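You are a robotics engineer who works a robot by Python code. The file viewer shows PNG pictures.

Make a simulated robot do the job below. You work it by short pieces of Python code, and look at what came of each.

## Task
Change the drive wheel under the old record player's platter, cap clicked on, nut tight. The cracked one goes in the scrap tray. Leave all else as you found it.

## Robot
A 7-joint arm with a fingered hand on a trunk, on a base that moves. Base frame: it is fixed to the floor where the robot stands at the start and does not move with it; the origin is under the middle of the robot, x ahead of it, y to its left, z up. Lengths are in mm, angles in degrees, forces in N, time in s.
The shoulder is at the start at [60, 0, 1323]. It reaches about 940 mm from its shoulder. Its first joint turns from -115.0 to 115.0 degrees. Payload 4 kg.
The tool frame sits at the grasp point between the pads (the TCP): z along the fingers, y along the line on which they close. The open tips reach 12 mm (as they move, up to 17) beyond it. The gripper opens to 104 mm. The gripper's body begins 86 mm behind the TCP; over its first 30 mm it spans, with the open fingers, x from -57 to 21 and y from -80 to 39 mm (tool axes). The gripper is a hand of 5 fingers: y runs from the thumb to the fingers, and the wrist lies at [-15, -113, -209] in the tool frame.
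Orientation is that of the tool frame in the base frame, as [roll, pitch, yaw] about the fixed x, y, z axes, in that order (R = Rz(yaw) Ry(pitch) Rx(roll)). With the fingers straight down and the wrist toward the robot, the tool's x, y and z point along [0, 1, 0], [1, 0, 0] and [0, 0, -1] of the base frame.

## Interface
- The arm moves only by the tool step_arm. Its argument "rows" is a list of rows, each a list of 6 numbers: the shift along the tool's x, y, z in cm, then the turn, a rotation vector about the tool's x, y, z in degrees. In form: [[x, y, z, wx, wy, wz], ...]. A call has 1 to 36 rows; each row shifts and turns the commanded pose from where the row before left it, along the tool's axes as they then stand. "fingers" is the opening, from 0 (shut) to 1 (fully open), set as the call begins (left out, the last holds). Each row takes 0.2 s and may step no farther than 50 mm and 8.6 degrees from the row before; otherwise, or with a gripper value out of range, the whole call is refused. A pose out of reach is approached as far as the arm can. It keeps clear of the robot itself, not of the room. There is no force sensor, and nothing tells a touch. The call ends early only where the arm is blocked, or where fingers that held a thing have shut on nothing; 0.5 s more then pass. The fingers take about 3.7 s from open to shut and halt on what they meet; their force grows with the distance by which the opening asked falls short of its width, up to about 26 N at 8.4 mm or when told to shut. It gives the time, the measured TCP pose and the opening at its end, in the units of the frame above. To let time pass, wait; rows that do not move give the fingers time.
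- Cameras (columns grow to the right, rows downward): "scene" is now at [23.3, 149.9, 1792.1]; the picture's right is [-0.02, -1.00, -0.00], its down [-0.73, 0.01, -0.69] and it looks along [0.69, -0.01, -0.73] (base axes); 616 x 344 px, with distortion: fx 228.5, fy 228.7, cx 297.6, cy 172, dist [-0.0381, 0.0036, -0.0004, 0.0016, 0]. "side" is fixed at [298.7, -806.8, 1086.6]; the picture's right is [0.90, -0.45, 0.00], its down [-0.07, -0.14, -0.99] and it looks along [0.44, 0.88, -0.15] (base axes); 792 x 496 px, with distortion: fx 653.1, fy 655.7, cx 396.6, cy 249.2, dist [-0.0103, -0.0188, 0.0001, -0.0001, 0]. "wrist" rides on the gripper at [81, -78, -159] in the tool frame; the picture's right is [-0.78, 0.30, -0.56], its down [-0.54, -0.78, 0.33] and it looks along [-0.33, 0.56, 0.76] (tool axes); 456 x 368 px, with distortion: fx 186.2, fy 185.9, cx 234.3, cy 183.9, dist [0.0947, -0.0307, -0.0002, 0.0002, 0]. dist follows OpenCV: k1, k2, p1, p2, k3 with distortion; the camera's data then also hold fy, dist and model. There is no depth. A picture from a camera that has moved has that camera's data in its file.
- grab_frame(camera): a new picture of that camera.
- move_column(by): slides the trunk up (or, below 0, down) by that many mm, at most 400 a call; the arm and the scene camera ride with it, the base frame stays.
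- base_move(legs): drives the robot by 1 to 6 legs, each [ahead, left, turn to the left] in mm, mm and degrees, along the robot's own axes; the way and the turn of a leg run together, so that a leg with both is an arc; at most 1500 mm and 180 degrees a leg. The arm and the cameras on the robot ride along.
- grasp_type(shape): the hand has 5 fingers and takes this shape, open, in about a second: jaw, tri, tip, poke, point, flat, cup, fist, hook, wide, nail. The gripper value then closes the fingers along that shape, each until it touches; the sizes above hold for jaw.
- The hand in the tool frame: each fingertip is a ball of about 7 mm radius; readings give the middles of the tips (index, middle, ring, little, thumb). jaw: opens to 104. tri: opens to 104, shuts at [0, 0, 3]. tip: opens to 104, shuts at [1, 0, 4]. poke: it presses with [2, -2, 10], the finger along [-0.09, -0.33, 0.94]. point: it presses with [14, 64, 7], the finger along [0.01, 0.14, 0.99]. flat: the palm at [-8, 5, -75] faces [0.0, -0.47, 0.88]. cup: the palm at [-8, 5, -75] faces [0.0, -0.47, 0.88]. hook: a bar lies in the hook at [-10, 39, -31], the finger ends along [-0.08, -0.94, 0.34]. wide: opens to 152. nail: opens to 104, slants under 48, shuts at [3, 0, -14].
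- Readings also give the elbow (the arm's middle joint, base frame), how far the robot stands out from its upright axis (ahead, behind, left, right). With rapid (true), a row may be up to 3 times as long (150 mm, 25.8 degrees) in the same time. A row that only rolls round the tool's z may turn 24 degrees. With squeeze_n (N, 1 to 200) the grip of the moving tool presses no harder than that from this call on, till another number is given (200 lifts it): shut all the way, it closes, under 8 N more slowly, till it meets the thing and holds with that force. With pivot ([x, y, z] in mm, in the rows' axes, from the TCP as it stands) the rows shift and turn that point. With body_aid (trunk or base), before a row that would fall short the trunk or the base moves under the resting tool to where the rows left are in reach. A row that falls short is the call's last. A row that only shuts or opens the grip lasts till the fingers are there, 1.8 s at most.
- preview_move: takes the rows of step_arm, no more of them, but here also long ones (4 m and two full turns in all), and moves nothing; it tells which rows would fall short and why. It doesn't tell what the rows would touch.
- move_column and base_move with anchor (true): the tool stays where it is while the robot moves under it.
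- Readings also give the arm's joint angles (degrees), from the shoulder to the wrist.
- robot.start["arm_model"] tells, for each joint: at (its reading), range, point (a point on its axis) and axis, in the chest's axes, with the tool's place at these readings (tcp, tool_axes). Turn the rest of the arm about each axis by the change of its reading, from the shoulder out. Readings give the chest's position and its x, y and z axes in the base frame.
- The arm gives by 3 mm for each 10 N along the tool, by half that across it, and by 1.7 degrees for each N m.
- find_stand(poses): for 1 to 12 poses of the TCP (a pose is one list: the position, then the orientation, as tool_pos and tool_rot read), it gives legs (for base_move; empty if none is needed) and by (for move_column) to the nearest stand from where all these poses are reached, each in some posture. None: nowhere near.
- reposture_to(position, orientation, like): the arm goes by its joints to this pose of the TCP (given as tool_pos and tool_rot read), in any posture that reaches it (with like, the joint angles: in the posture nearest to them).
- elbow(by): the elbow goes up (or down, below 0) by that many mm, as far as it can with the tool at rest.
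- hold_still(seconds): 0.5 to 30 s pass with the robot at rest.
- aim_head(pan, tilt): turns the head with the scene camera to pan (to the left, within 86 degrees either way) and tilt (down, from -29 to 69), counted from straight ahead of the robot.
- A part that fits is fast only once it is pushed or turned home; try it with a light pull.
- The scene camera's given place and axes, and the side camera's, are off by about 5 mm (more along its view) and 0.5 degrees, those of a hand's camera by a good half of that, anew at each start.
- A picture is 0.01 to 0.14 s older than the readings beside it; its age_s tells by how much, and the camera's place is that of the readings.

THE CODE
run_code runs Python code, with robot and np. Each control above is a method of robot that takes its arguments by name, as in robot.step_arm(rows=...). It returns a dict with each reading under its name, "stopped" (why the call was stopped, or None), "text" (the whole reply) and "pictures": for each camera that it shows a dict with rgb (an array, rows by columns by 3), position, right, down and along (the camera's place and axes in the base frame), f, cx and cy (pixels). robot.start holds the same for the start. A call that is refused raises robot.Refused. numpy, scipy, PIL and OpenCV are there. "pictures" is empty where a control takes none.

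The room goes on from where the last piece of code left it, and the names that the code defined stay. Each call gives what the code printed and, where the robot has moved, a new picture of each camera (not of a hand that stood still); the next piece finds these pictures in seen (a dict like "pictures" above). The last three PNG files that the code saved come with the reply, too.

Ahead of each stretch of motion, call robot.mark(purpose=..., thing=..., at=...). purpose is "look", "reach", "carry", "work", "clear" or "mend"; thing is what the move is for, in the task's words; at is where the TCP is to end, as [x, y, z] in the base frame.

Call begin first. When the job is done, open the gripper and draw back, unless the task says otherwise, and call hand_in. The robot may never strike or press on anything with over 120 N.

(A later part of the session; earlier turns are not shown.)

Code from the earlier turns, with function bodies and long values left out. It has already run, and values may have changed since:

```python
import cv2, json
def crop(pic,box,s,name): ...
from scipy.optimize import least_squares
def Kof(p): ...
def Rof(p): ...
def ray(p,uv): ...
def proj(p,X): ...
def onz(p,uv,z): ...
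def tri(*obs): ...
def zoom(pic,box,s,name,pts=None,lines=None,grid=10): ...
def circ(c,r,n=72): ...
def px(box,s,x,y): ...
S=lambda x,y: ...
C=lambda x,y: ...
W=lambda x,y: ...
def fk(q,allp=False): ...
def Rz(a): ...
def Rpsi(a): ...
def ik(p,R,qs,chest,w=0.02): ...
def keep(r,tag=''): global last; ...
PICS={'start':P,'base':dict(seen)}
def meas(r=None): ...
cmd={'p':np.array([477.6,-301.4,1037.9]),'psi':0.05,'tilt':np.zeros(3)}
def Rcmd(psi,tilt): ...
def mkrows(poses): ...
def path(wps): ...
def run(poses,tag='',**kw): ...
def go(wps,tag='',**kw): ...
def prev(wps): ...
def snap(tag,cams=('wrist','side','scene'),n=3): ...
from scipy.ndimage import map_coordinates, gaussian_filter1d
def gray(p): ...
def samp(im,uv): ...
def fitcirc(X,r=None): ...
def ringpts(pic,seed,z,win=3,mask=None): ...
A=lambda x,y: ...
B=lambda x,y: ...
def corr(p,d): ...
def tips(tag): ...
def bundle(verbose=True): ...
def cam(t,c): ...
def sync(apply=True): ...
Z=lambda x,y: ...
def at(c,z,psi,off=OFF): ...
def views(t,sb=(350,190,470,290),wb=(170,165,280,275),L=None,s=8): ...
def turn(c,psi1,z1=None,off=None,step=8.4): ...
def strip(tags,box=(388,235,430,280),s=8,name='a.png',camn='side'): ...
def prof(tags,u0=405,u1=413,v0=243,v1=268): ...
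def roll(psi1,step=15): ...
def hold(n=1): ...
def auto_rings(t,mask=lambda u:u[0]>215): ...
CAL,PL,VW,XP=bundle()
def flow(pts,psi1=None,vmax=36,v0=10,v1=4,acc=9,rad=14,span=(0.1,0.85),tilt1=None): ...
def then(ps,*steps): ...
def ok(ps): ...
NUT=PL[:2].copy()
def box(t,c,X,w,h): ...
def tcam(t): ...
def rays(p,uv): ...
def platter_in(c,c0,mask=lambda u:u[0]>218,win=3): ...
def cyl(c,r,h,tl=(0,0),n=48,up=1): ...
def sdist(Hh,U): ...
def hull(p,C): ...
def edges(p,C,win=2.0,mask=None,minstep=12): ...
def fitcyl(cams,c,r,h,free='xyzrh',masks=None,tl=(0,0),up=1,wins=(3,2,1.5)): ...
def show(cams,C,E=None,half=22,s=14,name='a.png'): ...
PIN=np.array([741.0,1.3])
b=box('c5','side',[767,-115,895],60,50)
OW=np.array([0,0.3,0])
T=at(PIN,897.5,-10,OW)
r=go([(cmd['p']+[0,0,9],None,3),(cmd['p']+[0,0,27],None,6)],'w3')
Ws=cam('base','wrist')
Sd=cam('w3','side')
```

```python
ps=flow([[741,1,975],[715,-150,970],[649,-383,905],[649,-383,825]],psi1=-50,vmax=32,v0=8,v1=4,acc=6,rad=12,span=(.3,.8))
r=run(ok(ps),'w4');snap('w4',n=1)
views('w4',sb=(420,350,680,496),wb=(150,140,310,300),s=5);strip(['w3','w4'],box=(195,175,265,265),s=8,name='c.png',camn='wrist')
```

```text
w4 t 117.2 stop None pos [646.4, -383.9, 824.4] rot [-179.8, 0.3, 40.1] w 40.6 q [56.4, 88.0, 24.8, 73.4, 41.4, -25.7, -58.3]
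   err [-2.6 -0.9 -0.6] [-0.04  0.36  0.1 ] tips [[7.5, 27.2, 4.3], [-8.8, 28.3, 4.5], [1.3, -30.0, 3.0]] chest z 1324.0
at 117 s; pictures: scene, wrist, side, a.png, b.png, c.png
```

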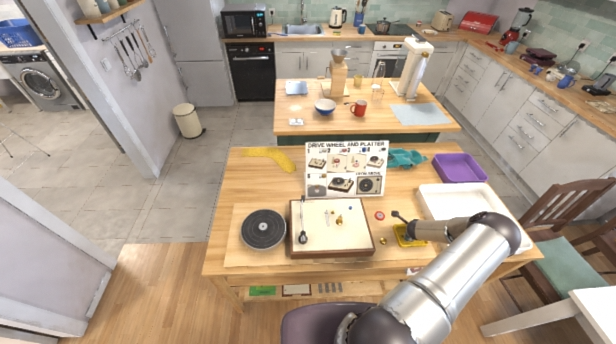

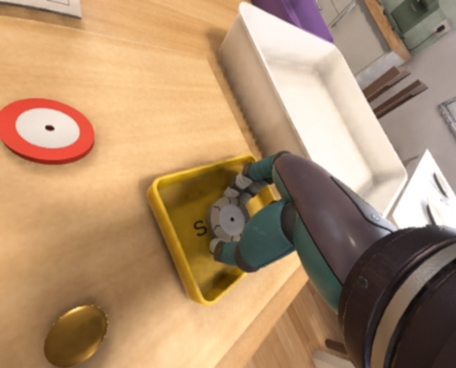

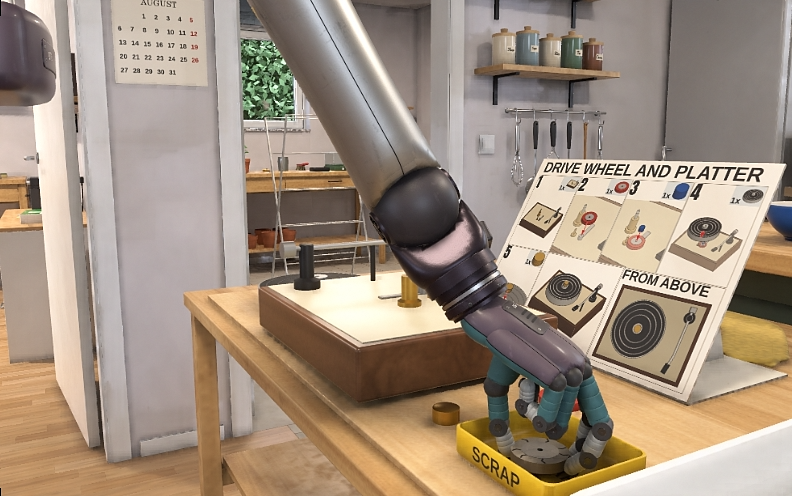

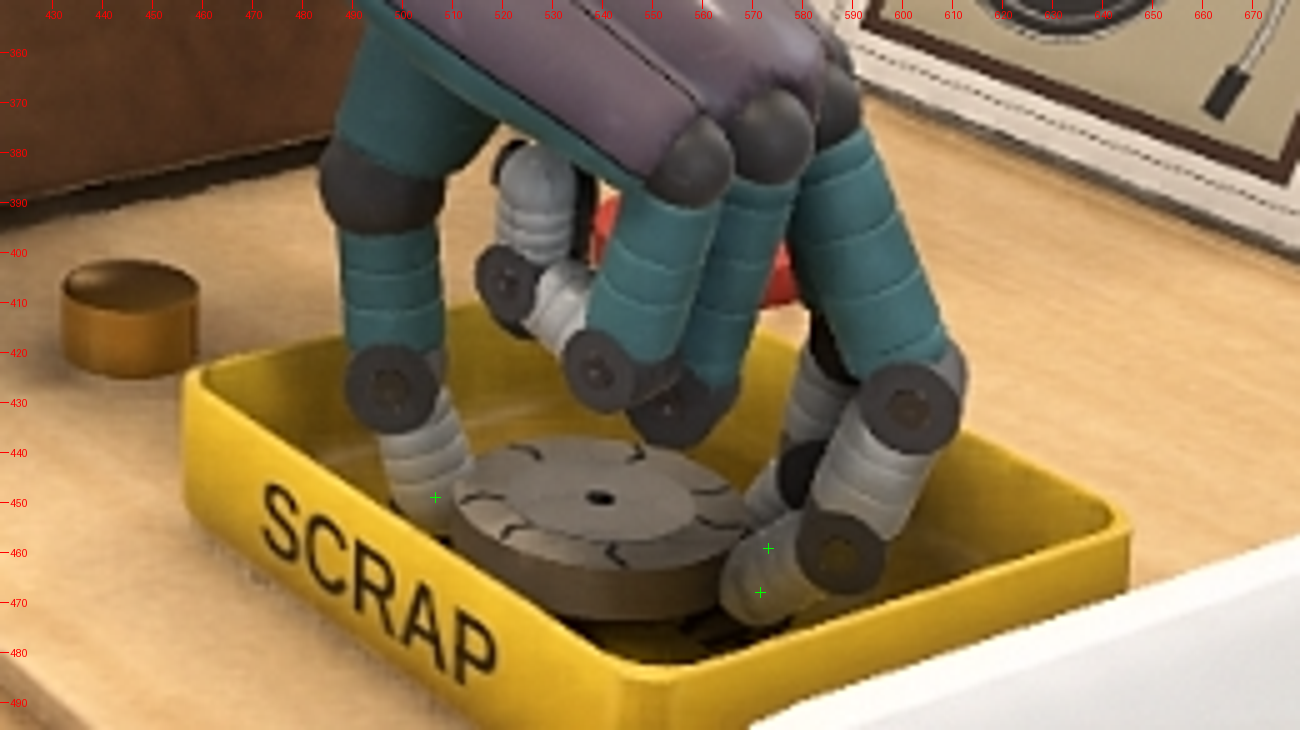

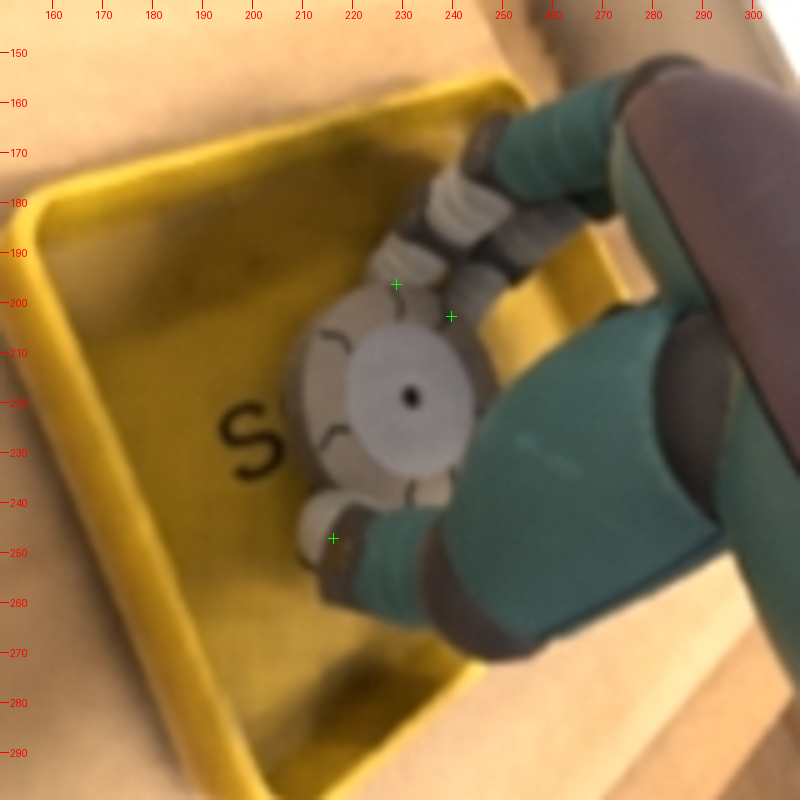

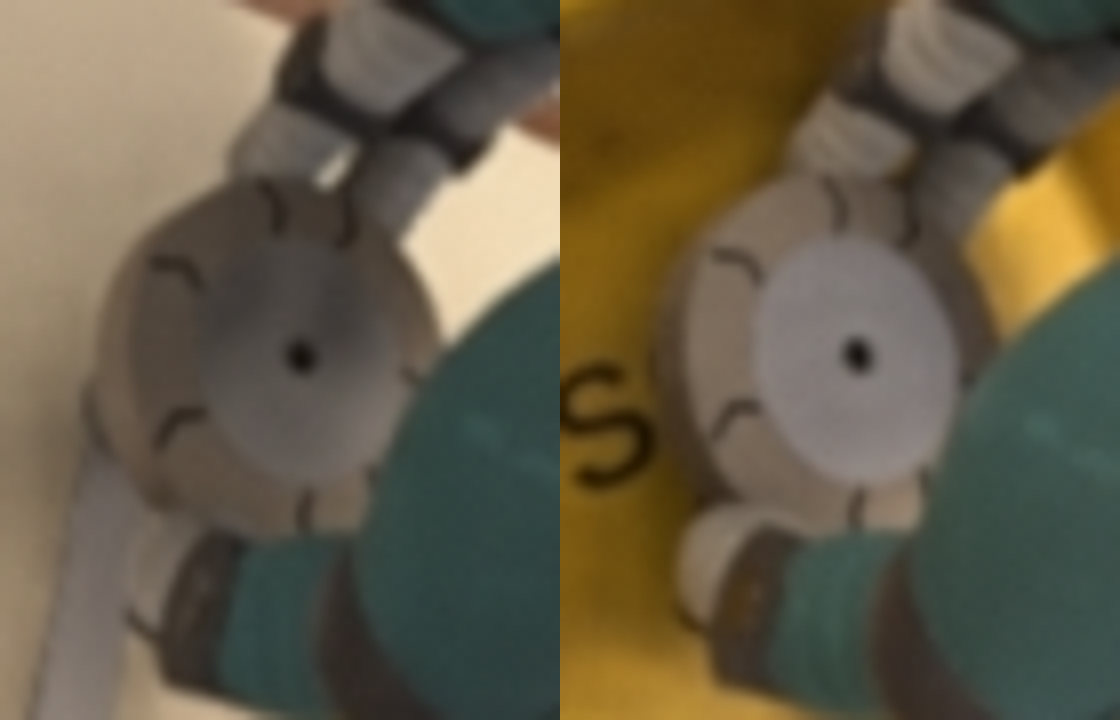

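```python
robot.mark(purpose='clear',thing='cracked drive wheel',at=[649,-383,824])
r=run(then(hold(),[0,0,-1])[1:]*2,'w5',fingers=0.54);snap('w5',n=1);sync()
WH=np.array([763.2,-275.4])
robot.mark(purpose='reach',thing='new drive wheel',at=[*WH,820])
ps=flow([[649,-383,872],[WH[0],WH[1],872],[WH[0],WH[1],838]],psi1=-10,vmax=30,v0=8,v1=5,acc=6,rad=9,span=(.2,.8))
r=run(ok(ps[:3]),'w6')
r=run(ps[3:],'v0',fingers=0.62);snap('v0',n=1);sync()
cs=[cam('v0','side'),cam('v0','wrist')]
x2,C2,E2=fitcyl(cs,[*WH,818.5],25,9.3,free='xyz',masks=[lambda u:(u[0]<566 and u[1]>400) or u[1]<392,lambda u:u[0]>205 and u[1]>235])
show(cs,C2,half=40,s=8)
```

```text
w5 t 118.3 stop None pos [648.6, -383.8, 824.5] rot [-179.9, 0.2, 40.0] w 58.5 q [56.4, 88.2, 25.0, 73.3, 41.0, -25.9, -58.0]
   err [-0.4 -0.8  0.5] [-0.05  0.22 -0.  ] tips [[8.2, 38.4, 4.4], [-8.0, 36.8, 4.4], [0.0, -36.4, 3.3]] chest z 1323.9
sync [-1.54  0.1   0.62] [0.4  0.33 0.5 ]
w6 t 119.6 stop None pos [650.2, -381.0, 866.1] rot [-179.9, 0.3, 39.9] w 55.6 q [56.4, 81.7, 24.9, 78.5, 46.0, -25.7, -60.4]
   err [-1.04 -0.23 -2.14] [-0.12  0.29 -0.1 ] tips [[8.3, 36.0, 4.2], [-9.0, 35.1, 4.1], [0.2, -35.7, 3.6]] chest z 1324.0
v0 t 121.9 stop None pos [762.9, -276.2, 839.1] rot [-179.7, 0.2, 79.6] w 62.8 q [44.0, 89.1, 23.5, 62.4, 31.3, -2.0, -71.4]
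   err [-0.3 -0.8  1.1] [-0.14  0.33 -0.4 ] tips [[7.6, 38.9, 4.1], [-8.5, 39.7, 3.4], [0.4, -40.1, 2.6]] chest z 1324.4
sync [ 0.25 -0.39 -0.84] [0.38 0.52 0.34]
{'x': 763.26, 'y': -275.23, 'z': 818.21, 'r': 25.0, 'h': 9.3, 'a': 0.0, 'b': 0.0} mad 0.21 [45, 105]
at 122 s; pictures: scene, wrist, side, a.png
```

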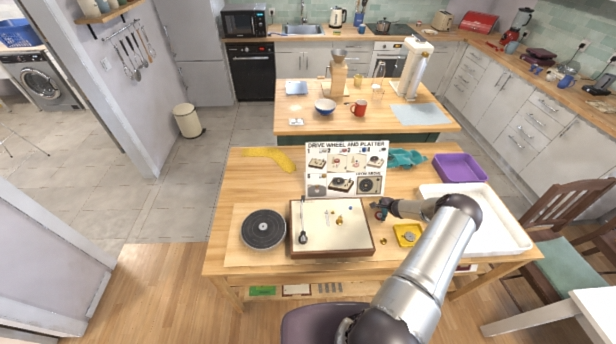

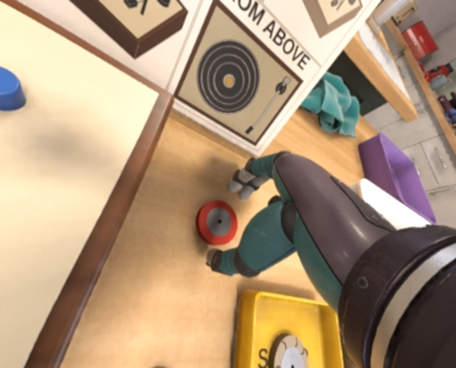

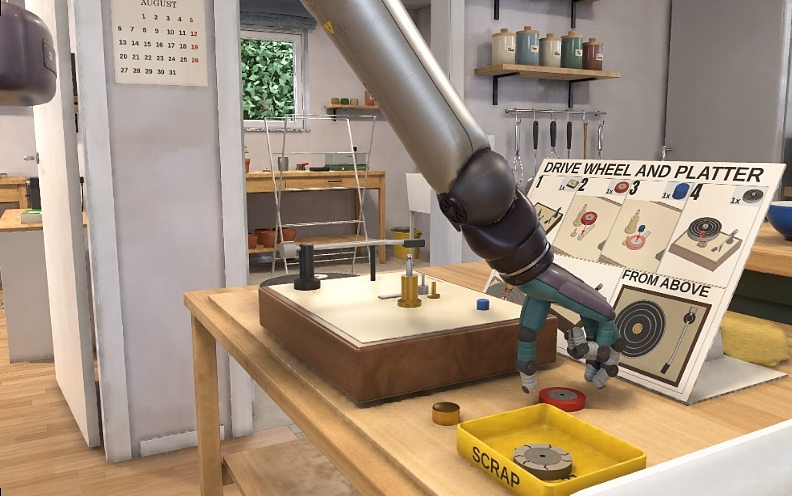

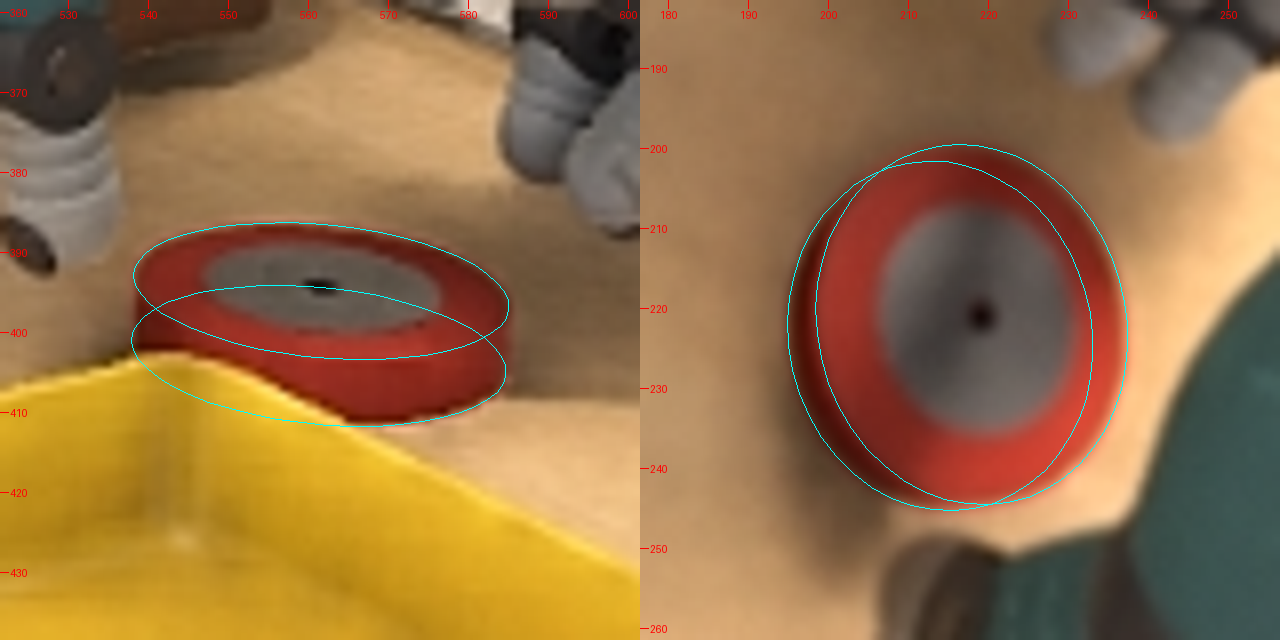

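```python
r=run(flow([[763.2,-275.2,819.0]],v0=7,v1=2,acc=3,rad=0,tilt1=[-0.9,0,0]),'v1');snap('v1',n=1)
r=run(hold(2),'v2',fingers=0.0,squeeze_n=10);snap('v2',n=1)
robot.mark(purpose='carry',thing='new drive wheel',at=[*PIN,900])
r=go([(cmd['p']+[0,0,12],None,4)],'v3');snap('v3',n=1)
views('v3',sb=(505,340,620,425),wb=(175,165,275,275),s=9);strip(['v1','v2','v3'],box=(525,360,600,420),s=6,name='c.png')
```

```text
v1 t 123.1 stop None pos [763.9, -276.3, 821.0] rot [179.3, -0.2, 79.6] w 63.2 q [45.5, 92.6, 26.4, 60.2, 28.8, -2.9, -72.7]
   err [ 0.7 -1.1  2. ] [ 0.23  0.16 -0.4 ] tips [[7.6, 38.9, 4.1], [-8.5, 39.7, 3.4], [0.4, -40.1, 2.6]] chest z 1324.5
v2 t 125.8 stop None pos [764.2, -276.2, 821.2] rot [179.3, -0.2, 79.6] w 37.1 q [45.4, 92.6, 26.4, 60.1, 28.9, -2.8, -72.7]
   err [ 1.  -1.   2.2] [ 0.23  0.16 -0.4 ] tips [[9.5, 20.0, 3.9], [-8.4, 19.1, 4.3], [0.2, -37.5, 2.9]] chest z 1324.4
v3 t 127.0 stop None pos [763.9, -277.1, 830.2] rot [179.2, -0.1, 79.7] w 37.7 q [45.8, 91.0, 26.5, 62.0, 28.8, -3.3, -72.4]
   err [ 0.7 -1.9 -0.8] [ 0.12  0.08 -0.3 ] tips [[9.5, 20.0, 3.9], [-8.7, 19.7, 3.8], [0.9, -36.7, 3.6]] chest z 1324.7
at 127 s; pictures: scene, wrist, side, a.png, b.png, c.png
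```

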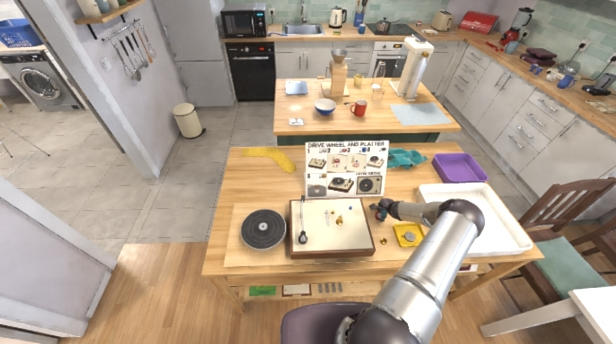

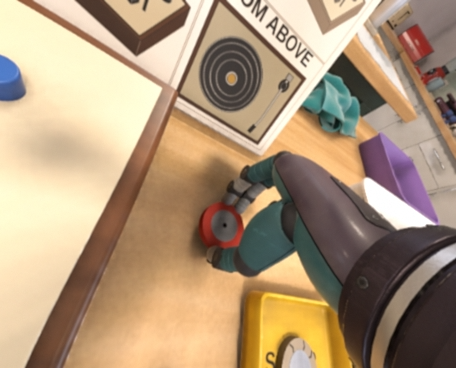

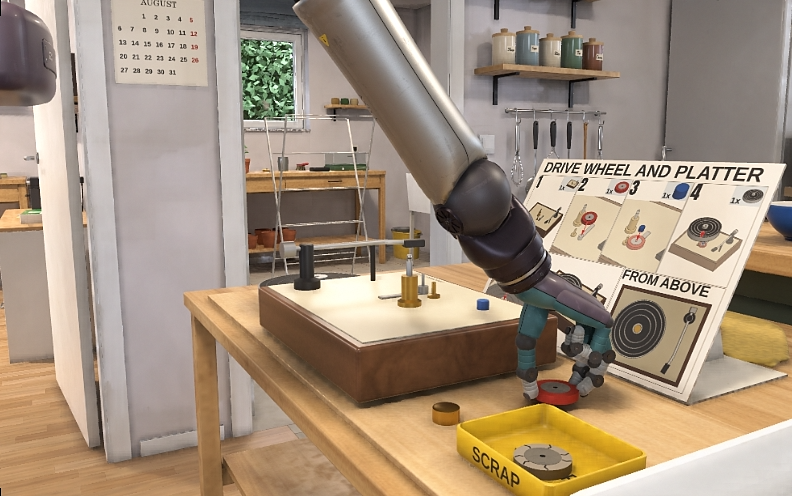

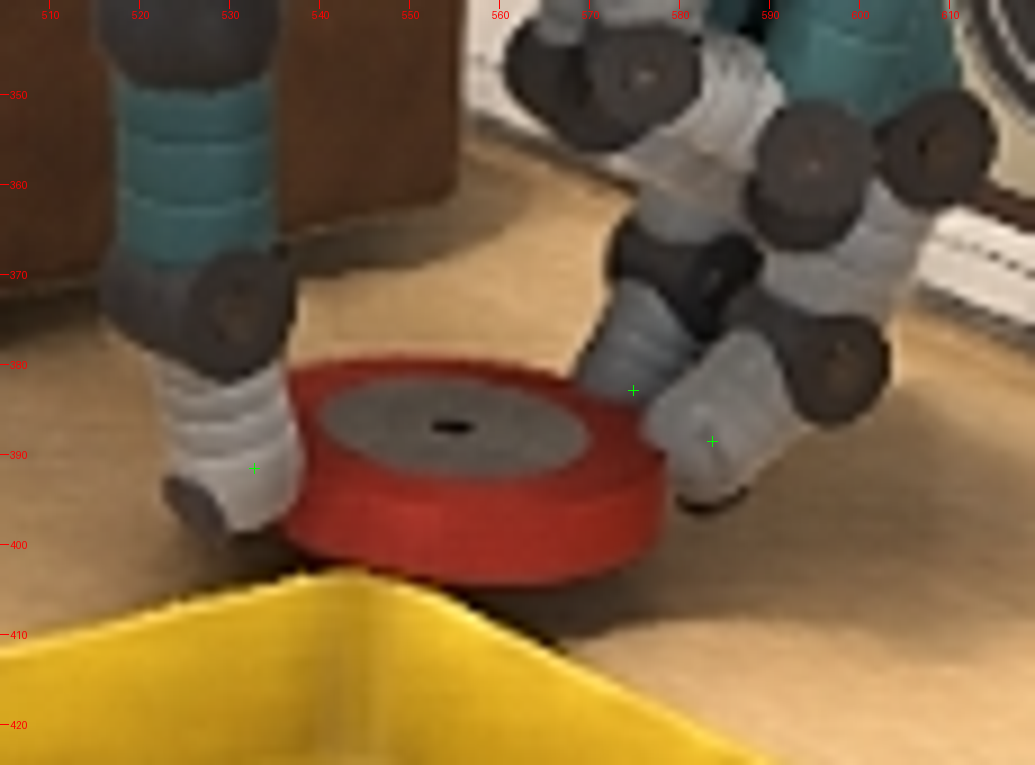

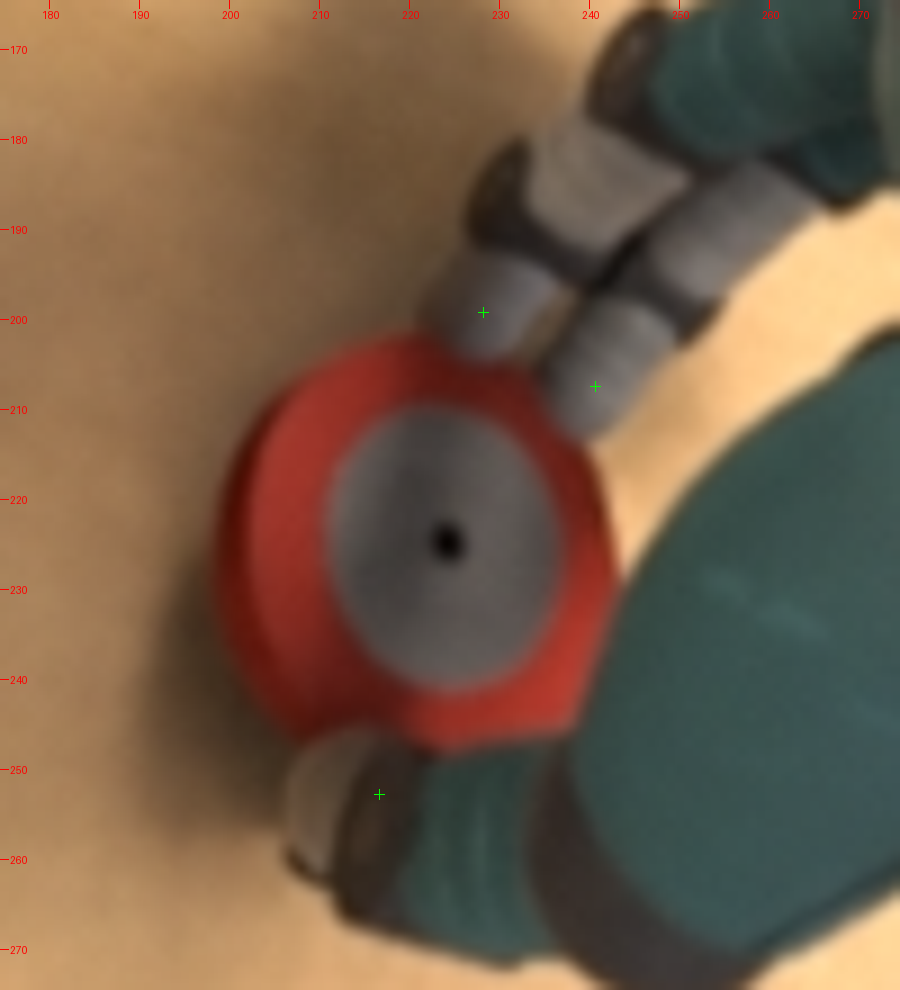

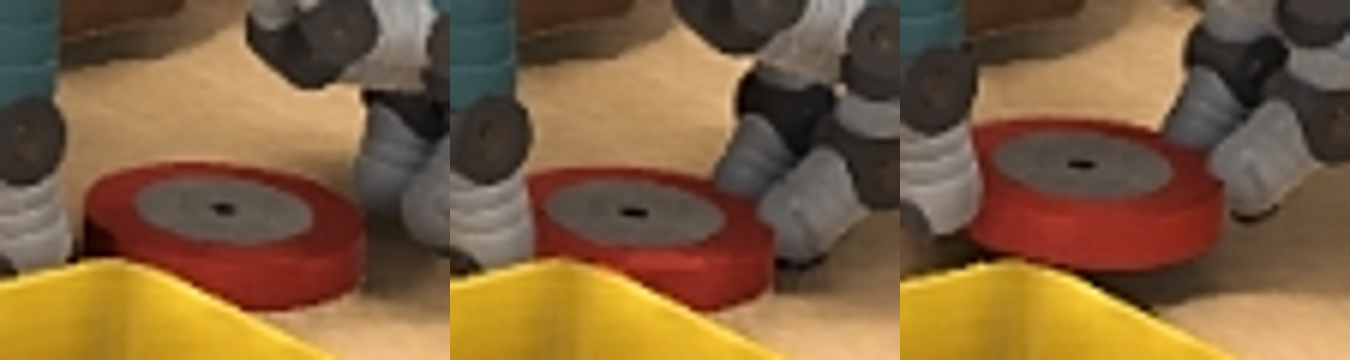

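```python
def darkc(p,uv,rad=3.2):
    g=gray(p);uv=np.array(uv,float)
    for _ in range(4):
        u0,v0=uv.round().astype(int);U,V=np.meshgrid(np.arange(u0-6,u0+7),np.arange(v0-6,v0+7));d=np.hypot(U-uv[0],V-uv[1]);G=g[V,U]
        bg=np.median(G[(d>rad)&(d<rad+1.5)]);w=np.clip(bg*.9-G,0,None)*(d<rad);uv=np.array([(U*w).sum(),(V*w).sum()])/w.sum()
    return uv
def intool(t,X):
    c=cam(t,'wrist');k=tcam(t);return k['position']+Rof(k)@Rof(c).T@(np.array(X)-c['position'])
def hole(t,s,w):
    s=darkc(PICS[t]['side'],s);w=darkc(PICS[t]['wrist'],w);X,e=tri((cam(t,'side'),s),(cam(t,'wrist'),w));print(t,s,w,X,e,'tool',intool(t,X));return X
hole('v1',[561.5,394.3],[228,220]);hole('v2',[555,395],[224,225]);X=hole('v3',[554.7,386.9],[224.2,224.8])
cs=[cam('v3','side'),cam('v3','wrist')]
x2,C2,E2=fitcyl(cs,X-[0,0,.3],25,9.3,free='xyzab',masks=[lambda u:u[0]<539 or (u[0]>567 and u[1]<397),lambda u:u[1]>238 or (u[0]>219 and u[1]<216)or (u[0]>238 and u[1]>228)])
show(cs,C2,half=32,s=10)
```

```text
v1 [561.74 394.37] [226.65 218.38] [ 763.53 -274.88  818.13] [array([-0.28,  0.16]), array([ 0.25, -0.24])] tool [ 1.53 -0.55  1.39]
v2 [555.14 394.94] [223.8 225. ] [ 756.12 -272.79  818.12] [array([-0.25,  0.13]), array([ 0.22, -0.21])] tool [ 2.02 -8.55  1.43]
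v3 [554.81 386.95] [223.87 224.74] [ 756.12 -271.72  826.87] [array([-0.28,  0.15]), array([ 0.24, -0.23])] tool [ 1.45 -7.7   2.64]
{'x': 755.67, 'y': -272.18, 'z': 826.75, 'r': 25.0, 'h': 9.3, 'a': 0.66, 'b': -0.91} mad 0.18 [69, 60]
at 127 s; pictures: a.png
```

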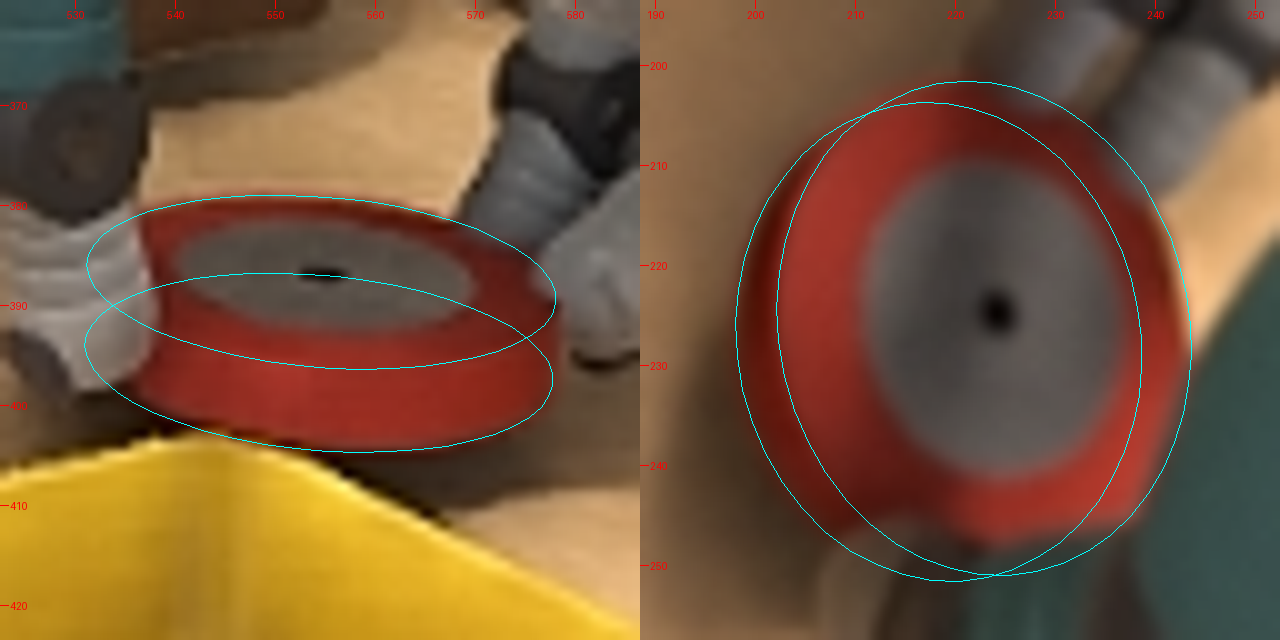

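```python
OV=np.array([1.4,-7.7,0]);T=at(PIN,927,-10,OV)
ps=flow([[764,-275,925],[775,-200,940],[775,-55,942],[T[0],T[1],942],T],vmax=24,v0=7,v1=3,acc=4,rad=10)
r=run(ok(ps[:4]),'v4');snap('v4',n=1)
h=darkc(PICS['v4']['wrist'],[223.9,224.7]);print(h)
if np.linalg.norm(h-[223.87,224.74])<0.7 and r['stopped'] is None:
    r=run(ps[4:],'v5');snap('v5',n=1);print(darkc(PICS['v5']['wrist'],h))
    views('v5',sb=(380,225,470,305),wb=(175,165,275,275),s=10)
```

```text
v4 t 128.3 stop None pos [764.6, -274.5, 888.8] rot [179.2, -0.1, 79.7] w 37.7 q [45.0, 81.4, 23.6, 69.6, 31.0, -2.3, -69.1]
   err [ 0.91  0.58 -0.17] [ 0.12  0.08 -0.3 ] tips [[9.5, 20.0, 3.9], [-8.7, 19.7, 3.8], [0.9, -36.7, 3.6]] chest z 1324.7
[224.05 224.73]
v5 t 132.0 stop None pos [748.5, -1.1, 927.3] rot [179.2, -0.1, 79.7] w 37.1 q [23.5, 72.7, 31.0, 93.8, 42.3, -32.1, -58.9]
   err [0.16 0.32 0.3 ] [ 0.12  0.08 -0.3 ] tips [[8.9, 21.2, 5.4], [-8.7, 19.7, 3.8], [0.9, -36.7, 3.6]] chest z 1324.7
[224.48 224.81]
at 132 s; pictures: scene, wrist, side, a.png, b.png
```

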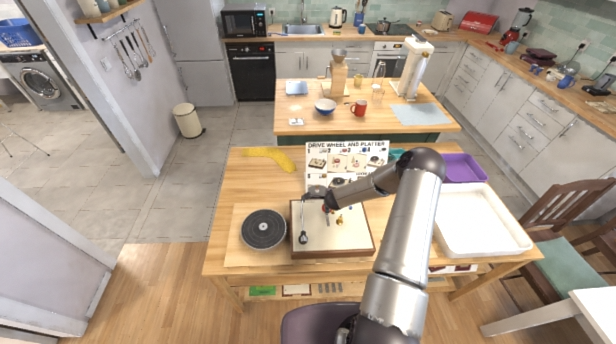

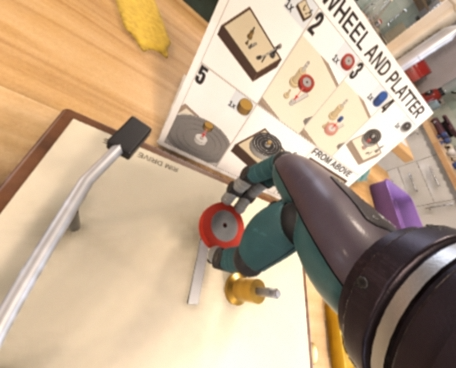

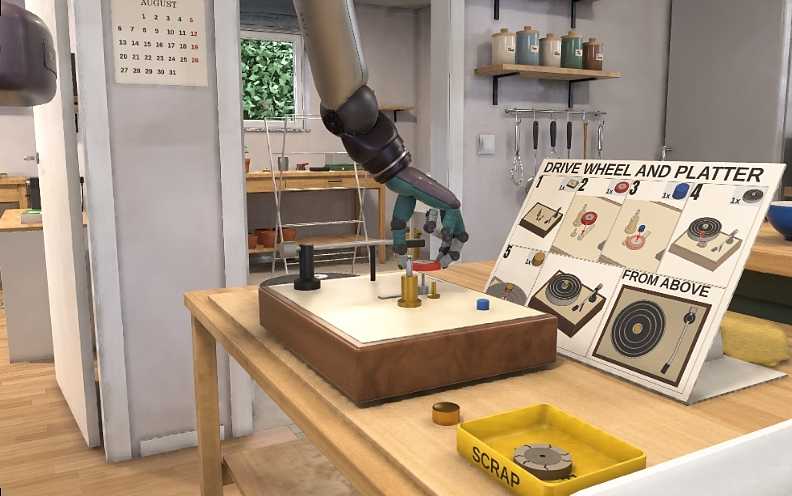

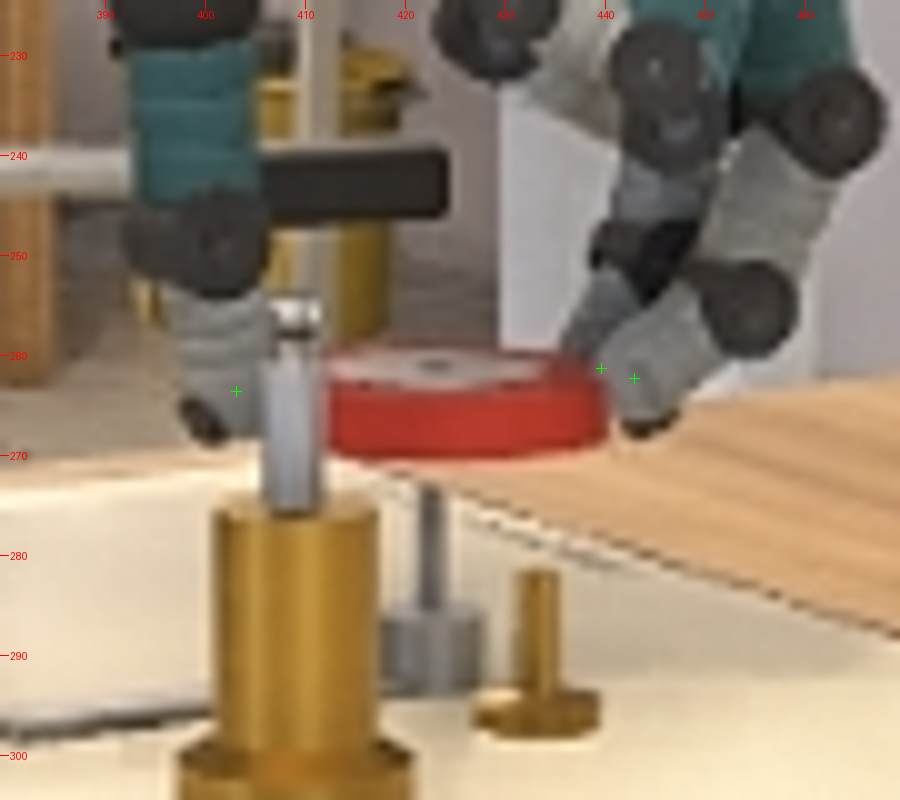

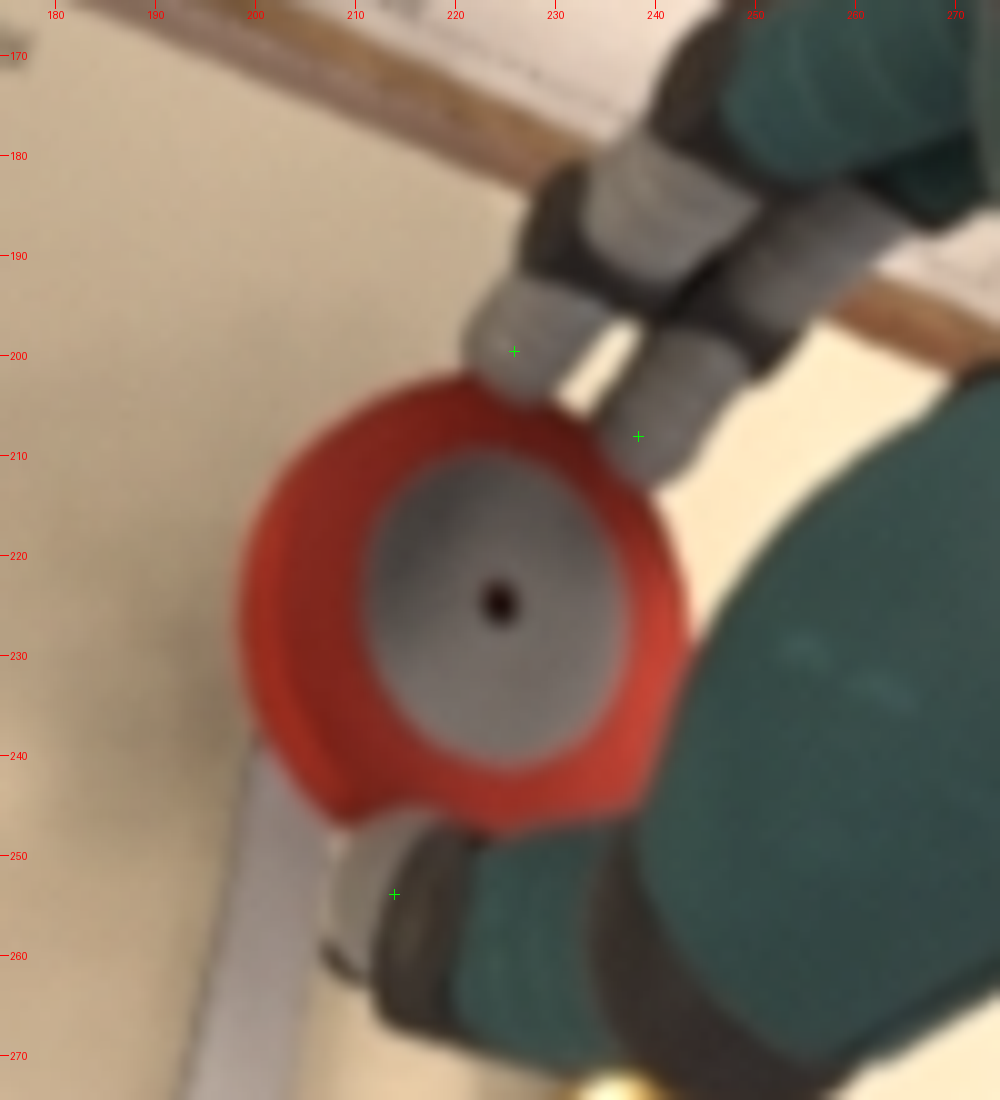

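```python
from scipy.ndimage import gaussian_filter
SP=np.array([XP[k] for k in ('sheetBR','sheetTL','sheetTR','fromabove')]);SC=SP.mean(0);SN=np.linalg.svd(SP-SC)[2][2]
def handmask(t):
    m=np.zeros((368,456),np.uint8)
    cv2.fillPoly(m,[np.array([[215,170],[245,148],[290,142],[400,215],[456,215],[456,368],[330,368],[295,275],[245,285],[198,275],[190,225]])],1);return m>0
def patches(ref,new,extra=None):
    c=ref if isinstance(ref,dict) else cam(ref,'wrist');n=cam(new,'wrist');g=gaussian_filter(gray(c),.7);gy,gx=np.gradient(g);G=np.hypot(gx,gy)/(gaussian_filter(g,4)+20);hm=handmask(0);out=[]
    for v in range(8,360,10):
        for u in range(8,420,10):
            if G[v-3:v+4,u-3:u+4].mean()<0.028: continue
            U,V=np.meshgrid(np.arange(u-5,u+6),np.arange(v-5,v+6))
            if hm[V,U].any(): continue
            uv=np.c_[U.ravel(),V.ravel()];D=rays(c,uv);o=c['position'];d=D[60];P0=None
            Xd=o+d*(879-o[2])/d[2];Xs=o+d*((SC-o)@SN)/(d@SN)
            if d[2]<0 and 562<Xd[0]<832 and -183<Xd[1]<165:
                zz=np.linspace(879,950,30);Y=o+np.outer((zz-o[2])/d[2],d);ds=np.linalg.norm(Y[:,:2]-NUT,axis=1)
                if (np.abs(Y[:,1]-114)<22).any(): continue
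                if (np.linalg.norm(Y[:14,:2]-PIN,axis=1)<36).any() or (np.linalg.norm(Y[:8,:2]-[766,-115],axis=1)<18).any(): continue
                zc=879
                if ds.min()<20: zc=max(884,zz[ds.argmin()])
                elif 655<Xd[0]<720 and abs(Xd[1])<16: zc=881.5
                P0,Nn,kind=np.array([0,0,zc]),np.array([0,0,1.]),0
            elif (Xs-o)@d>0 and -320<Xs[1]<90 and 880<Xs[2]<1060: P0,Nn,kind=SC,SN,1
            if P0 is None: continue
            X=o+D*(((P0-o)@Nn)/(D@Nn))[:,None];w=proj(n,X)
            if w.min()<3 or w[:,0].max()>452 or w[:,1].max()>364 or hm[w[:,1].astype(int),w[:,0].astype(int)].any(): continue
            if extra is not None and extra(uv[60],w[60]): continue
            out.append((X,g[V,U].ravel(),kind))
    return out
def nrm(A): A=A-A.mean(1,keepdims=True);return A/np.linalg.norm(A,axis=1,keepdims=True)
def register(ref,new,extra=None):
    PT=patches(ref,new,extra);X=np.vstack([p[0] for p in PT]);A=nrm(np.array([p[1] for p in PT]));n=cam(new,'wrist');g=gaussian_filter(gray(n),.7)
    kind=np.array([p[2] for p in PT]);w0=np.where(kind==1,.5,1.);w=w0.copy();x=np.zeros(6)
    from scipy.ndimage import spline_filter
    gs=spline_filter(g,mode='nearest')
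    def res(x):
        uv=proj(corr(n,x),X);return nrm(map_coordinates(gs,[uv[:,1],uv[:,0]],prefilter=False,mode='nearest').reshape(A.shape))-A
    for it in range(4):
        s=least_squares(lambda y:np.r_[(res(y-1)*w[:,None]).ravel(),(y-1)/[1,1,1,.2,.2,.2]*.03],x+1,diff_step=1e-3,max_nfev=12);x=s.x-1
        e=np.linalg.norm(res(x),axis=1);w=w0/(1+(e/(1.5*np.median(e)))**2)
    print(new,'n',(kind==0).sum(),(kind==1).sum(),'d',x,'med',np.median(e).round(3));return corr(n,x)
sd=cam('v5','side')
pin_s=np.array([422.6,273.2])
g=gray(PICS['v5']['side'])[276:283,417:429].mean(0);wq=np.clip(g.max()-g,0,None);print('pin u',(wq*np.arange(417,429)).sum()/wq.sum(),g.round())
g=gray(PICS['v5']['side'])[281:284,418:428].mean(0);wq=np.clip(g.max()-g,0,None);print('pin u',(wq*np.arange(418,428)).sum()/wq.sum(),g.round())
print(gray(PICS['v5']['side'])[258:264,419:428].round())
for ref in ('c0','w0','w1'):
    cs=[cam(ref,'side'),cam(ref,'wrist')]
    x2,C2,E2=fitcyl(cs[1:],[*PIN,899.1],25,9.3,free='xy',masks=[lambda u,c=proj(cs[1],[*PIN,895])[0]:u[0]>c[0]-14 and u[1]>c[1]+3])
    n=register(ref,'v5')
    X,e=tri((sd,np.array([423.2,260.9])),(n,np.array([224.48,224.81])));print(ref,X,e,'offset',X[:2]-[x2['x'],x2['y']], 'zfix',onz(n,[224.48,224.81],X[2])[:2]-[x2['x'],x2['y']])
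```

```text
pin u 421.7885105911057 [116. 199. 196. 201. 170.  94.  98. 142. 201. 190. 188. 191.]
pin u 422.8061840120664 [189. 185. 190. 162.  93. 101. 138. 189. 180. 180.]
[[ 90.  91.  88.  89.  93.  87.  88.  89.  89.]
 [ 85.  87.  82.  80.  84.  87.  85.  85.  83.]
 [138. 134. 140. 139. 138. 137. 131. 123. 116.]
 [149. 154. 141. 112. 100. 105. 132. 137. 137.]
 [159. 160. 156. 143. 136. 135. 143. 144. 144.]
 [112. 135. 145. 147. 151. 155. 151. 140. 124.]]
{'x': 740.96, 'y': 1.46, 'z': 899.1, 'r': 25.0, 'h': 9.3, 'a': 0.0, 'b': 0.0} mad 0.08 [85]
v5 n 23 140 d [-0.79 -0.8  -0.41 -0.04 -0.05 -0.19] med 0.057
c0 [742.53   2.51 925.15] [array([-0.24,  0.13]), array([ 0.26, -0.29])] offset [1.56 1.06] zfix [1.18 1.3 ]
{'x': 739.77, 'y': 1.11, 'z': 899.1, 'r': 25.0, 'h': 9.3, 'a': 0.0, 'b': 0.0} mad 0.07 [75]
v5 n 24 148 d [-0.79 -0.03  0.03 -0.06 -0.07 -0.06] med 0.054
w0 [742.1    2.29 925.07] [array([-0.43,  0.24]), array([ 0.46, -0.52])] offset [2.33 1.18] zfix [1.65 1.61]
{'x': 740.55, 'y': -0.41, 'z': 899.1, 'r': 25.0, 'h': 9.3, 'a': 0.0, 'b': 0.0} mad 0.08 [77]
v5 n 24 133 d [-0.17 -0.05  0.74 -0.    0.04 -0.24] med 0.068
w1 [742.22   1.57 925.43] [array([-0.11,  0.06]), array([ 0.12, -0.13])] offset [1.67 1.98] zfix [1.49 2.09]
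at 132 s; pictures: none, as the robot has not moved
```

```python
def zside(v,xy,u=None):
    from scipy.optimize import brentq
    return brentq(lambda z:proj(sd,[xy[0],xy[1],z])[0,1]-v,700,1100)
print(gray(PICS['w1']['side'])[274:292,425:430].mean(1).round()); print(PICS['v5']['side']['rgb'][256:274,425:430].mean(1).round().T)
strip(['w0','v5'],box=(405,250,445,296),s=16,name='b.png')
zo=zside(279.2,PIN);zn=zside(261.1,PIN);print(zo,zn)
REG={}
for ref in ('c0','w0','w1','c5'):
    c=cam(ref,'wrist');cc=proj(c,[*PIN,zo])[0]
    x2,C2,E2=fitcyl([c],[*PIN,zo],16,0.01,free='xyr',masks=[lambda u:u[0]>cc[0]-4 and u[1]>cc[1]+5 and ref=='c0'],wins=(2,1.5,1.2))
    if ref=='w0': show([c],C2,E2,name='a.png')
    if ref=='c5': continue
    n=REG[ref]=register(ref,'v5')
    x3,C3,E3=fitcyl([n],[742,2,zn],16,0.01,free='xyr',wins=(2,1.5,1.2))
    print('   ',ref,'offset',x3['x']-x2['x'],x3['y']-x2['y'],'hole',onz(n,[224.48,224.81],zn))
```

```text
[163. 183. 173. 107. 150. 146. 145. 125.  88.  85.  80.  81.  78.  83.  81.  80.  67.  68.]
[[ 92.  93. 101. 103. 135. 150. 160. 161. 158. 171. 181. 183. 182. 179. 157. 226. 218. 206.]
 [ 81.  81.  84.  78. 110. 132. 139. 115.  74.  60.  59.  59.  58.  59.  56. 155. 169. 168.]
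 [ 74.  74.  77.  71. 102. 123. 129. 105.  62.  47.  45.  45.  45.  44.  35. 125. 133. 131.]]
899.0952591598117 925.3699474784493
{'x': 742.13, 'y': 2.09, 'z': 899.1, 'r': 14.99, 'h': 0.01, 'a': 0.0, 'b': 0.0} mad 0.2 [49]
v5 n 23 140 d [-0.79 -0.8  -0.41 -0.04 -0.05 -0.19] med 0.057
{'x': 742.13, 'y': 2.62, 'z': 925.37, 'r': 16.33, 'h': 0.01, 'a': 0.0, 'b': 0.0} mad 0.07 [93]
    c0 offset -0.0005661350878654048 0.5350579765279342 hole [742.06   2.87 925.37]
{'x': 740.44, 'y': 0.35, 'z': 899.1, 'r': 16.45, 'h': 0.01, 'a': 0.0, 'b': 0.0} mad 0.25 [31]
v5 n 24 148 d [-0.79 -0.03  0.03 -0.06 -0.07 -0.06] med 0.054
{'x': 741.38, 'y': 2.64, 'z': 925.37, 'r': 16.26, 'h': 0.01, 'a': 0.0, 'b': 0.0} mad 0.07 [93]
    w0 offset 0.9422725404652965 2.2836233655654214 hole [741.32   2.88 925.37]
{'x': 741.32, 'y': -2.09, 'z': 899.1, 'r': 17.06, 'h': 0.01, 'a': 0.0, 'b': 0.0} mad 0.28 [35]
v5 n 24 133 d [-0.17 -0.05  0.74 -0.    0.04 -0.24] med 0.068
{'x': 742.13, 'y': 1.4, 'z': 925.37, 'r': 16.29, 'h': 0.01, 'a': 0.0, 'b': 0.0} mad 0.07 [93]
    w1 offset 0.8149374334115009 3.49514040590879 hole [742.06   1.65 925.37]
{'x': 740.09, 'y': 0.94, 'z': 899.1, 'r': 16.42, 'h': 0.01, 'a': 0.0, 'b': 0.0} mad 0.18 [85]
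at 132 s; pictures: b.png, a.png
```

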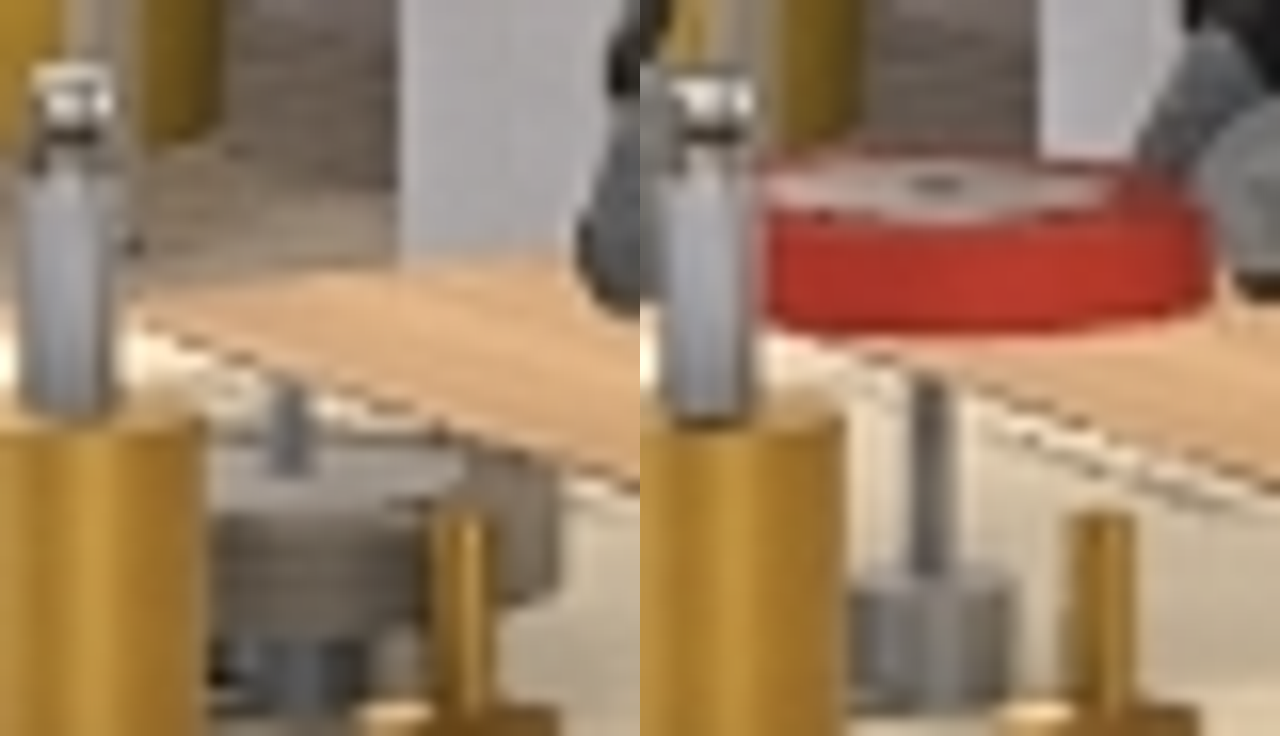

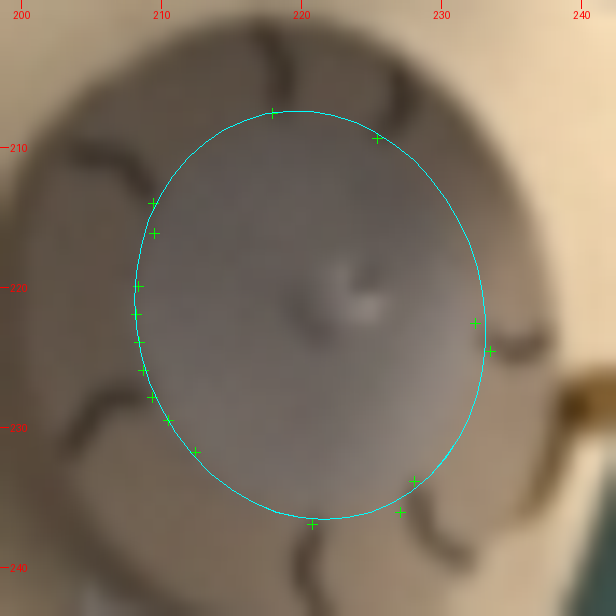

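```python
msk=lambda u:u[1]>240 or (u[0]>219 and u[1]<216) or (u[0]>238 and u[1]>227)
xs,_,_=fitcyl([sd],[742,2,925],25,9.3,free='z',masks=[lambda u:u[0]<413 or u[0]>434])
xo,_,_=fitcyl([cam('w0','side')],[741,1.3,899],25,9.3,free='z',masks=[lambda u:u[0]<419 or (430<u[0]<436 and u[1]>281) or (u[0]<425 and u[1]<281)])
for ref in ('c0','w0','w1'):
    c=cam(ref,'wrist');cc=proj(c,[*PIN,895])[0]
    m={'c0':lambda u:u[0]>cc[0]-3 and u[1]>cc[1]+1,'w0':lambda u:u[0]>cc[0]-14 and u[1]>cc[1]+3,'w1':lambda u:u[0]>cc[0]-16 and u[1]>cc[1]-3}[ref]
    x2,C2,E2=fitcyl([c],[*PIN,zo-.4],25,9,free='xy',masks=[m],wins=(2,1.5,1.2))
    x3,C3,E3=fitcyl([REG[ref]],[742,2,zn-.4],25,9,free='xy',masks=[msk],wins=(2,1.5,1.2))
    print('   ',ref,'offset',x3['x']-x2['x'],x3['y']-x2['y'])
    if ref=='w0': show([c],C2+cyl([x2['x'],x2['y'],907.7],2,8.5),E2,half=28,name='a.png');show([REG[ref]],C3,E3,half=28,name='b.png')
```

```text
{'x': 742.0, 'y': 2.0, 'z': 925.04, 'r': 25.0, 'h': 9.3, 'a': 0.0, 'b': 0.0} mad 0.4 [41]
{'x': 741.0, 'y': 1.3, 'z': 898.94, 'r': 25.0, 'h': 9.3, 'a': 0.0, 'b': 0.0} mad 0.15 [39]
{'x': 741.02, 'y': 1.38, 'z': 898.7, 'r': 25.0, 'h': 9.0, 'a': 0.0, 'b': 0.0} mad 0.12 [95]
{'x': 741.7, 'y': 2.53, 'z': 924.97, 'r': 25.0, 'h': 9.0, 'a': 0.0, 'b': 0.0} mad 0.06 [61]
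    c0 offset 0.6820017355655636 1.1416763150112912
{'x': 739.96, 'y': 0.97, 'z': 898.7, 'r': 25.0, 'h': 9.0, 'a': 0.0, 'b': 0.0} mad 0.06 [76]
{'x': 740.94, 'y': 2.4, 'z': 924.97, 'r': 25.0, 'h': 9.0, 'a': 0.0, 'b': 0.0} mad 0.06 [60]
    w0 offset 0.9869860166407989 1.4338934525677487
{'x': 740.74, 'y': -0.54, 'z': 898.7, 'r': 25.0, 'h': 9.0, 'a': 0.0, 'b': 0.0} mad 0.06 [68]
{'x': 741.68, 'y': 1.2, 'z': 924.97, 'r': 25.0, 'h': 9.0, 'a': 0.0, 'b': 0.0} mad 0.06 [60]
    w1 offset 0.9400634805879236 1.737476753884288
at 132 s; pictures: a.png, b.png
```

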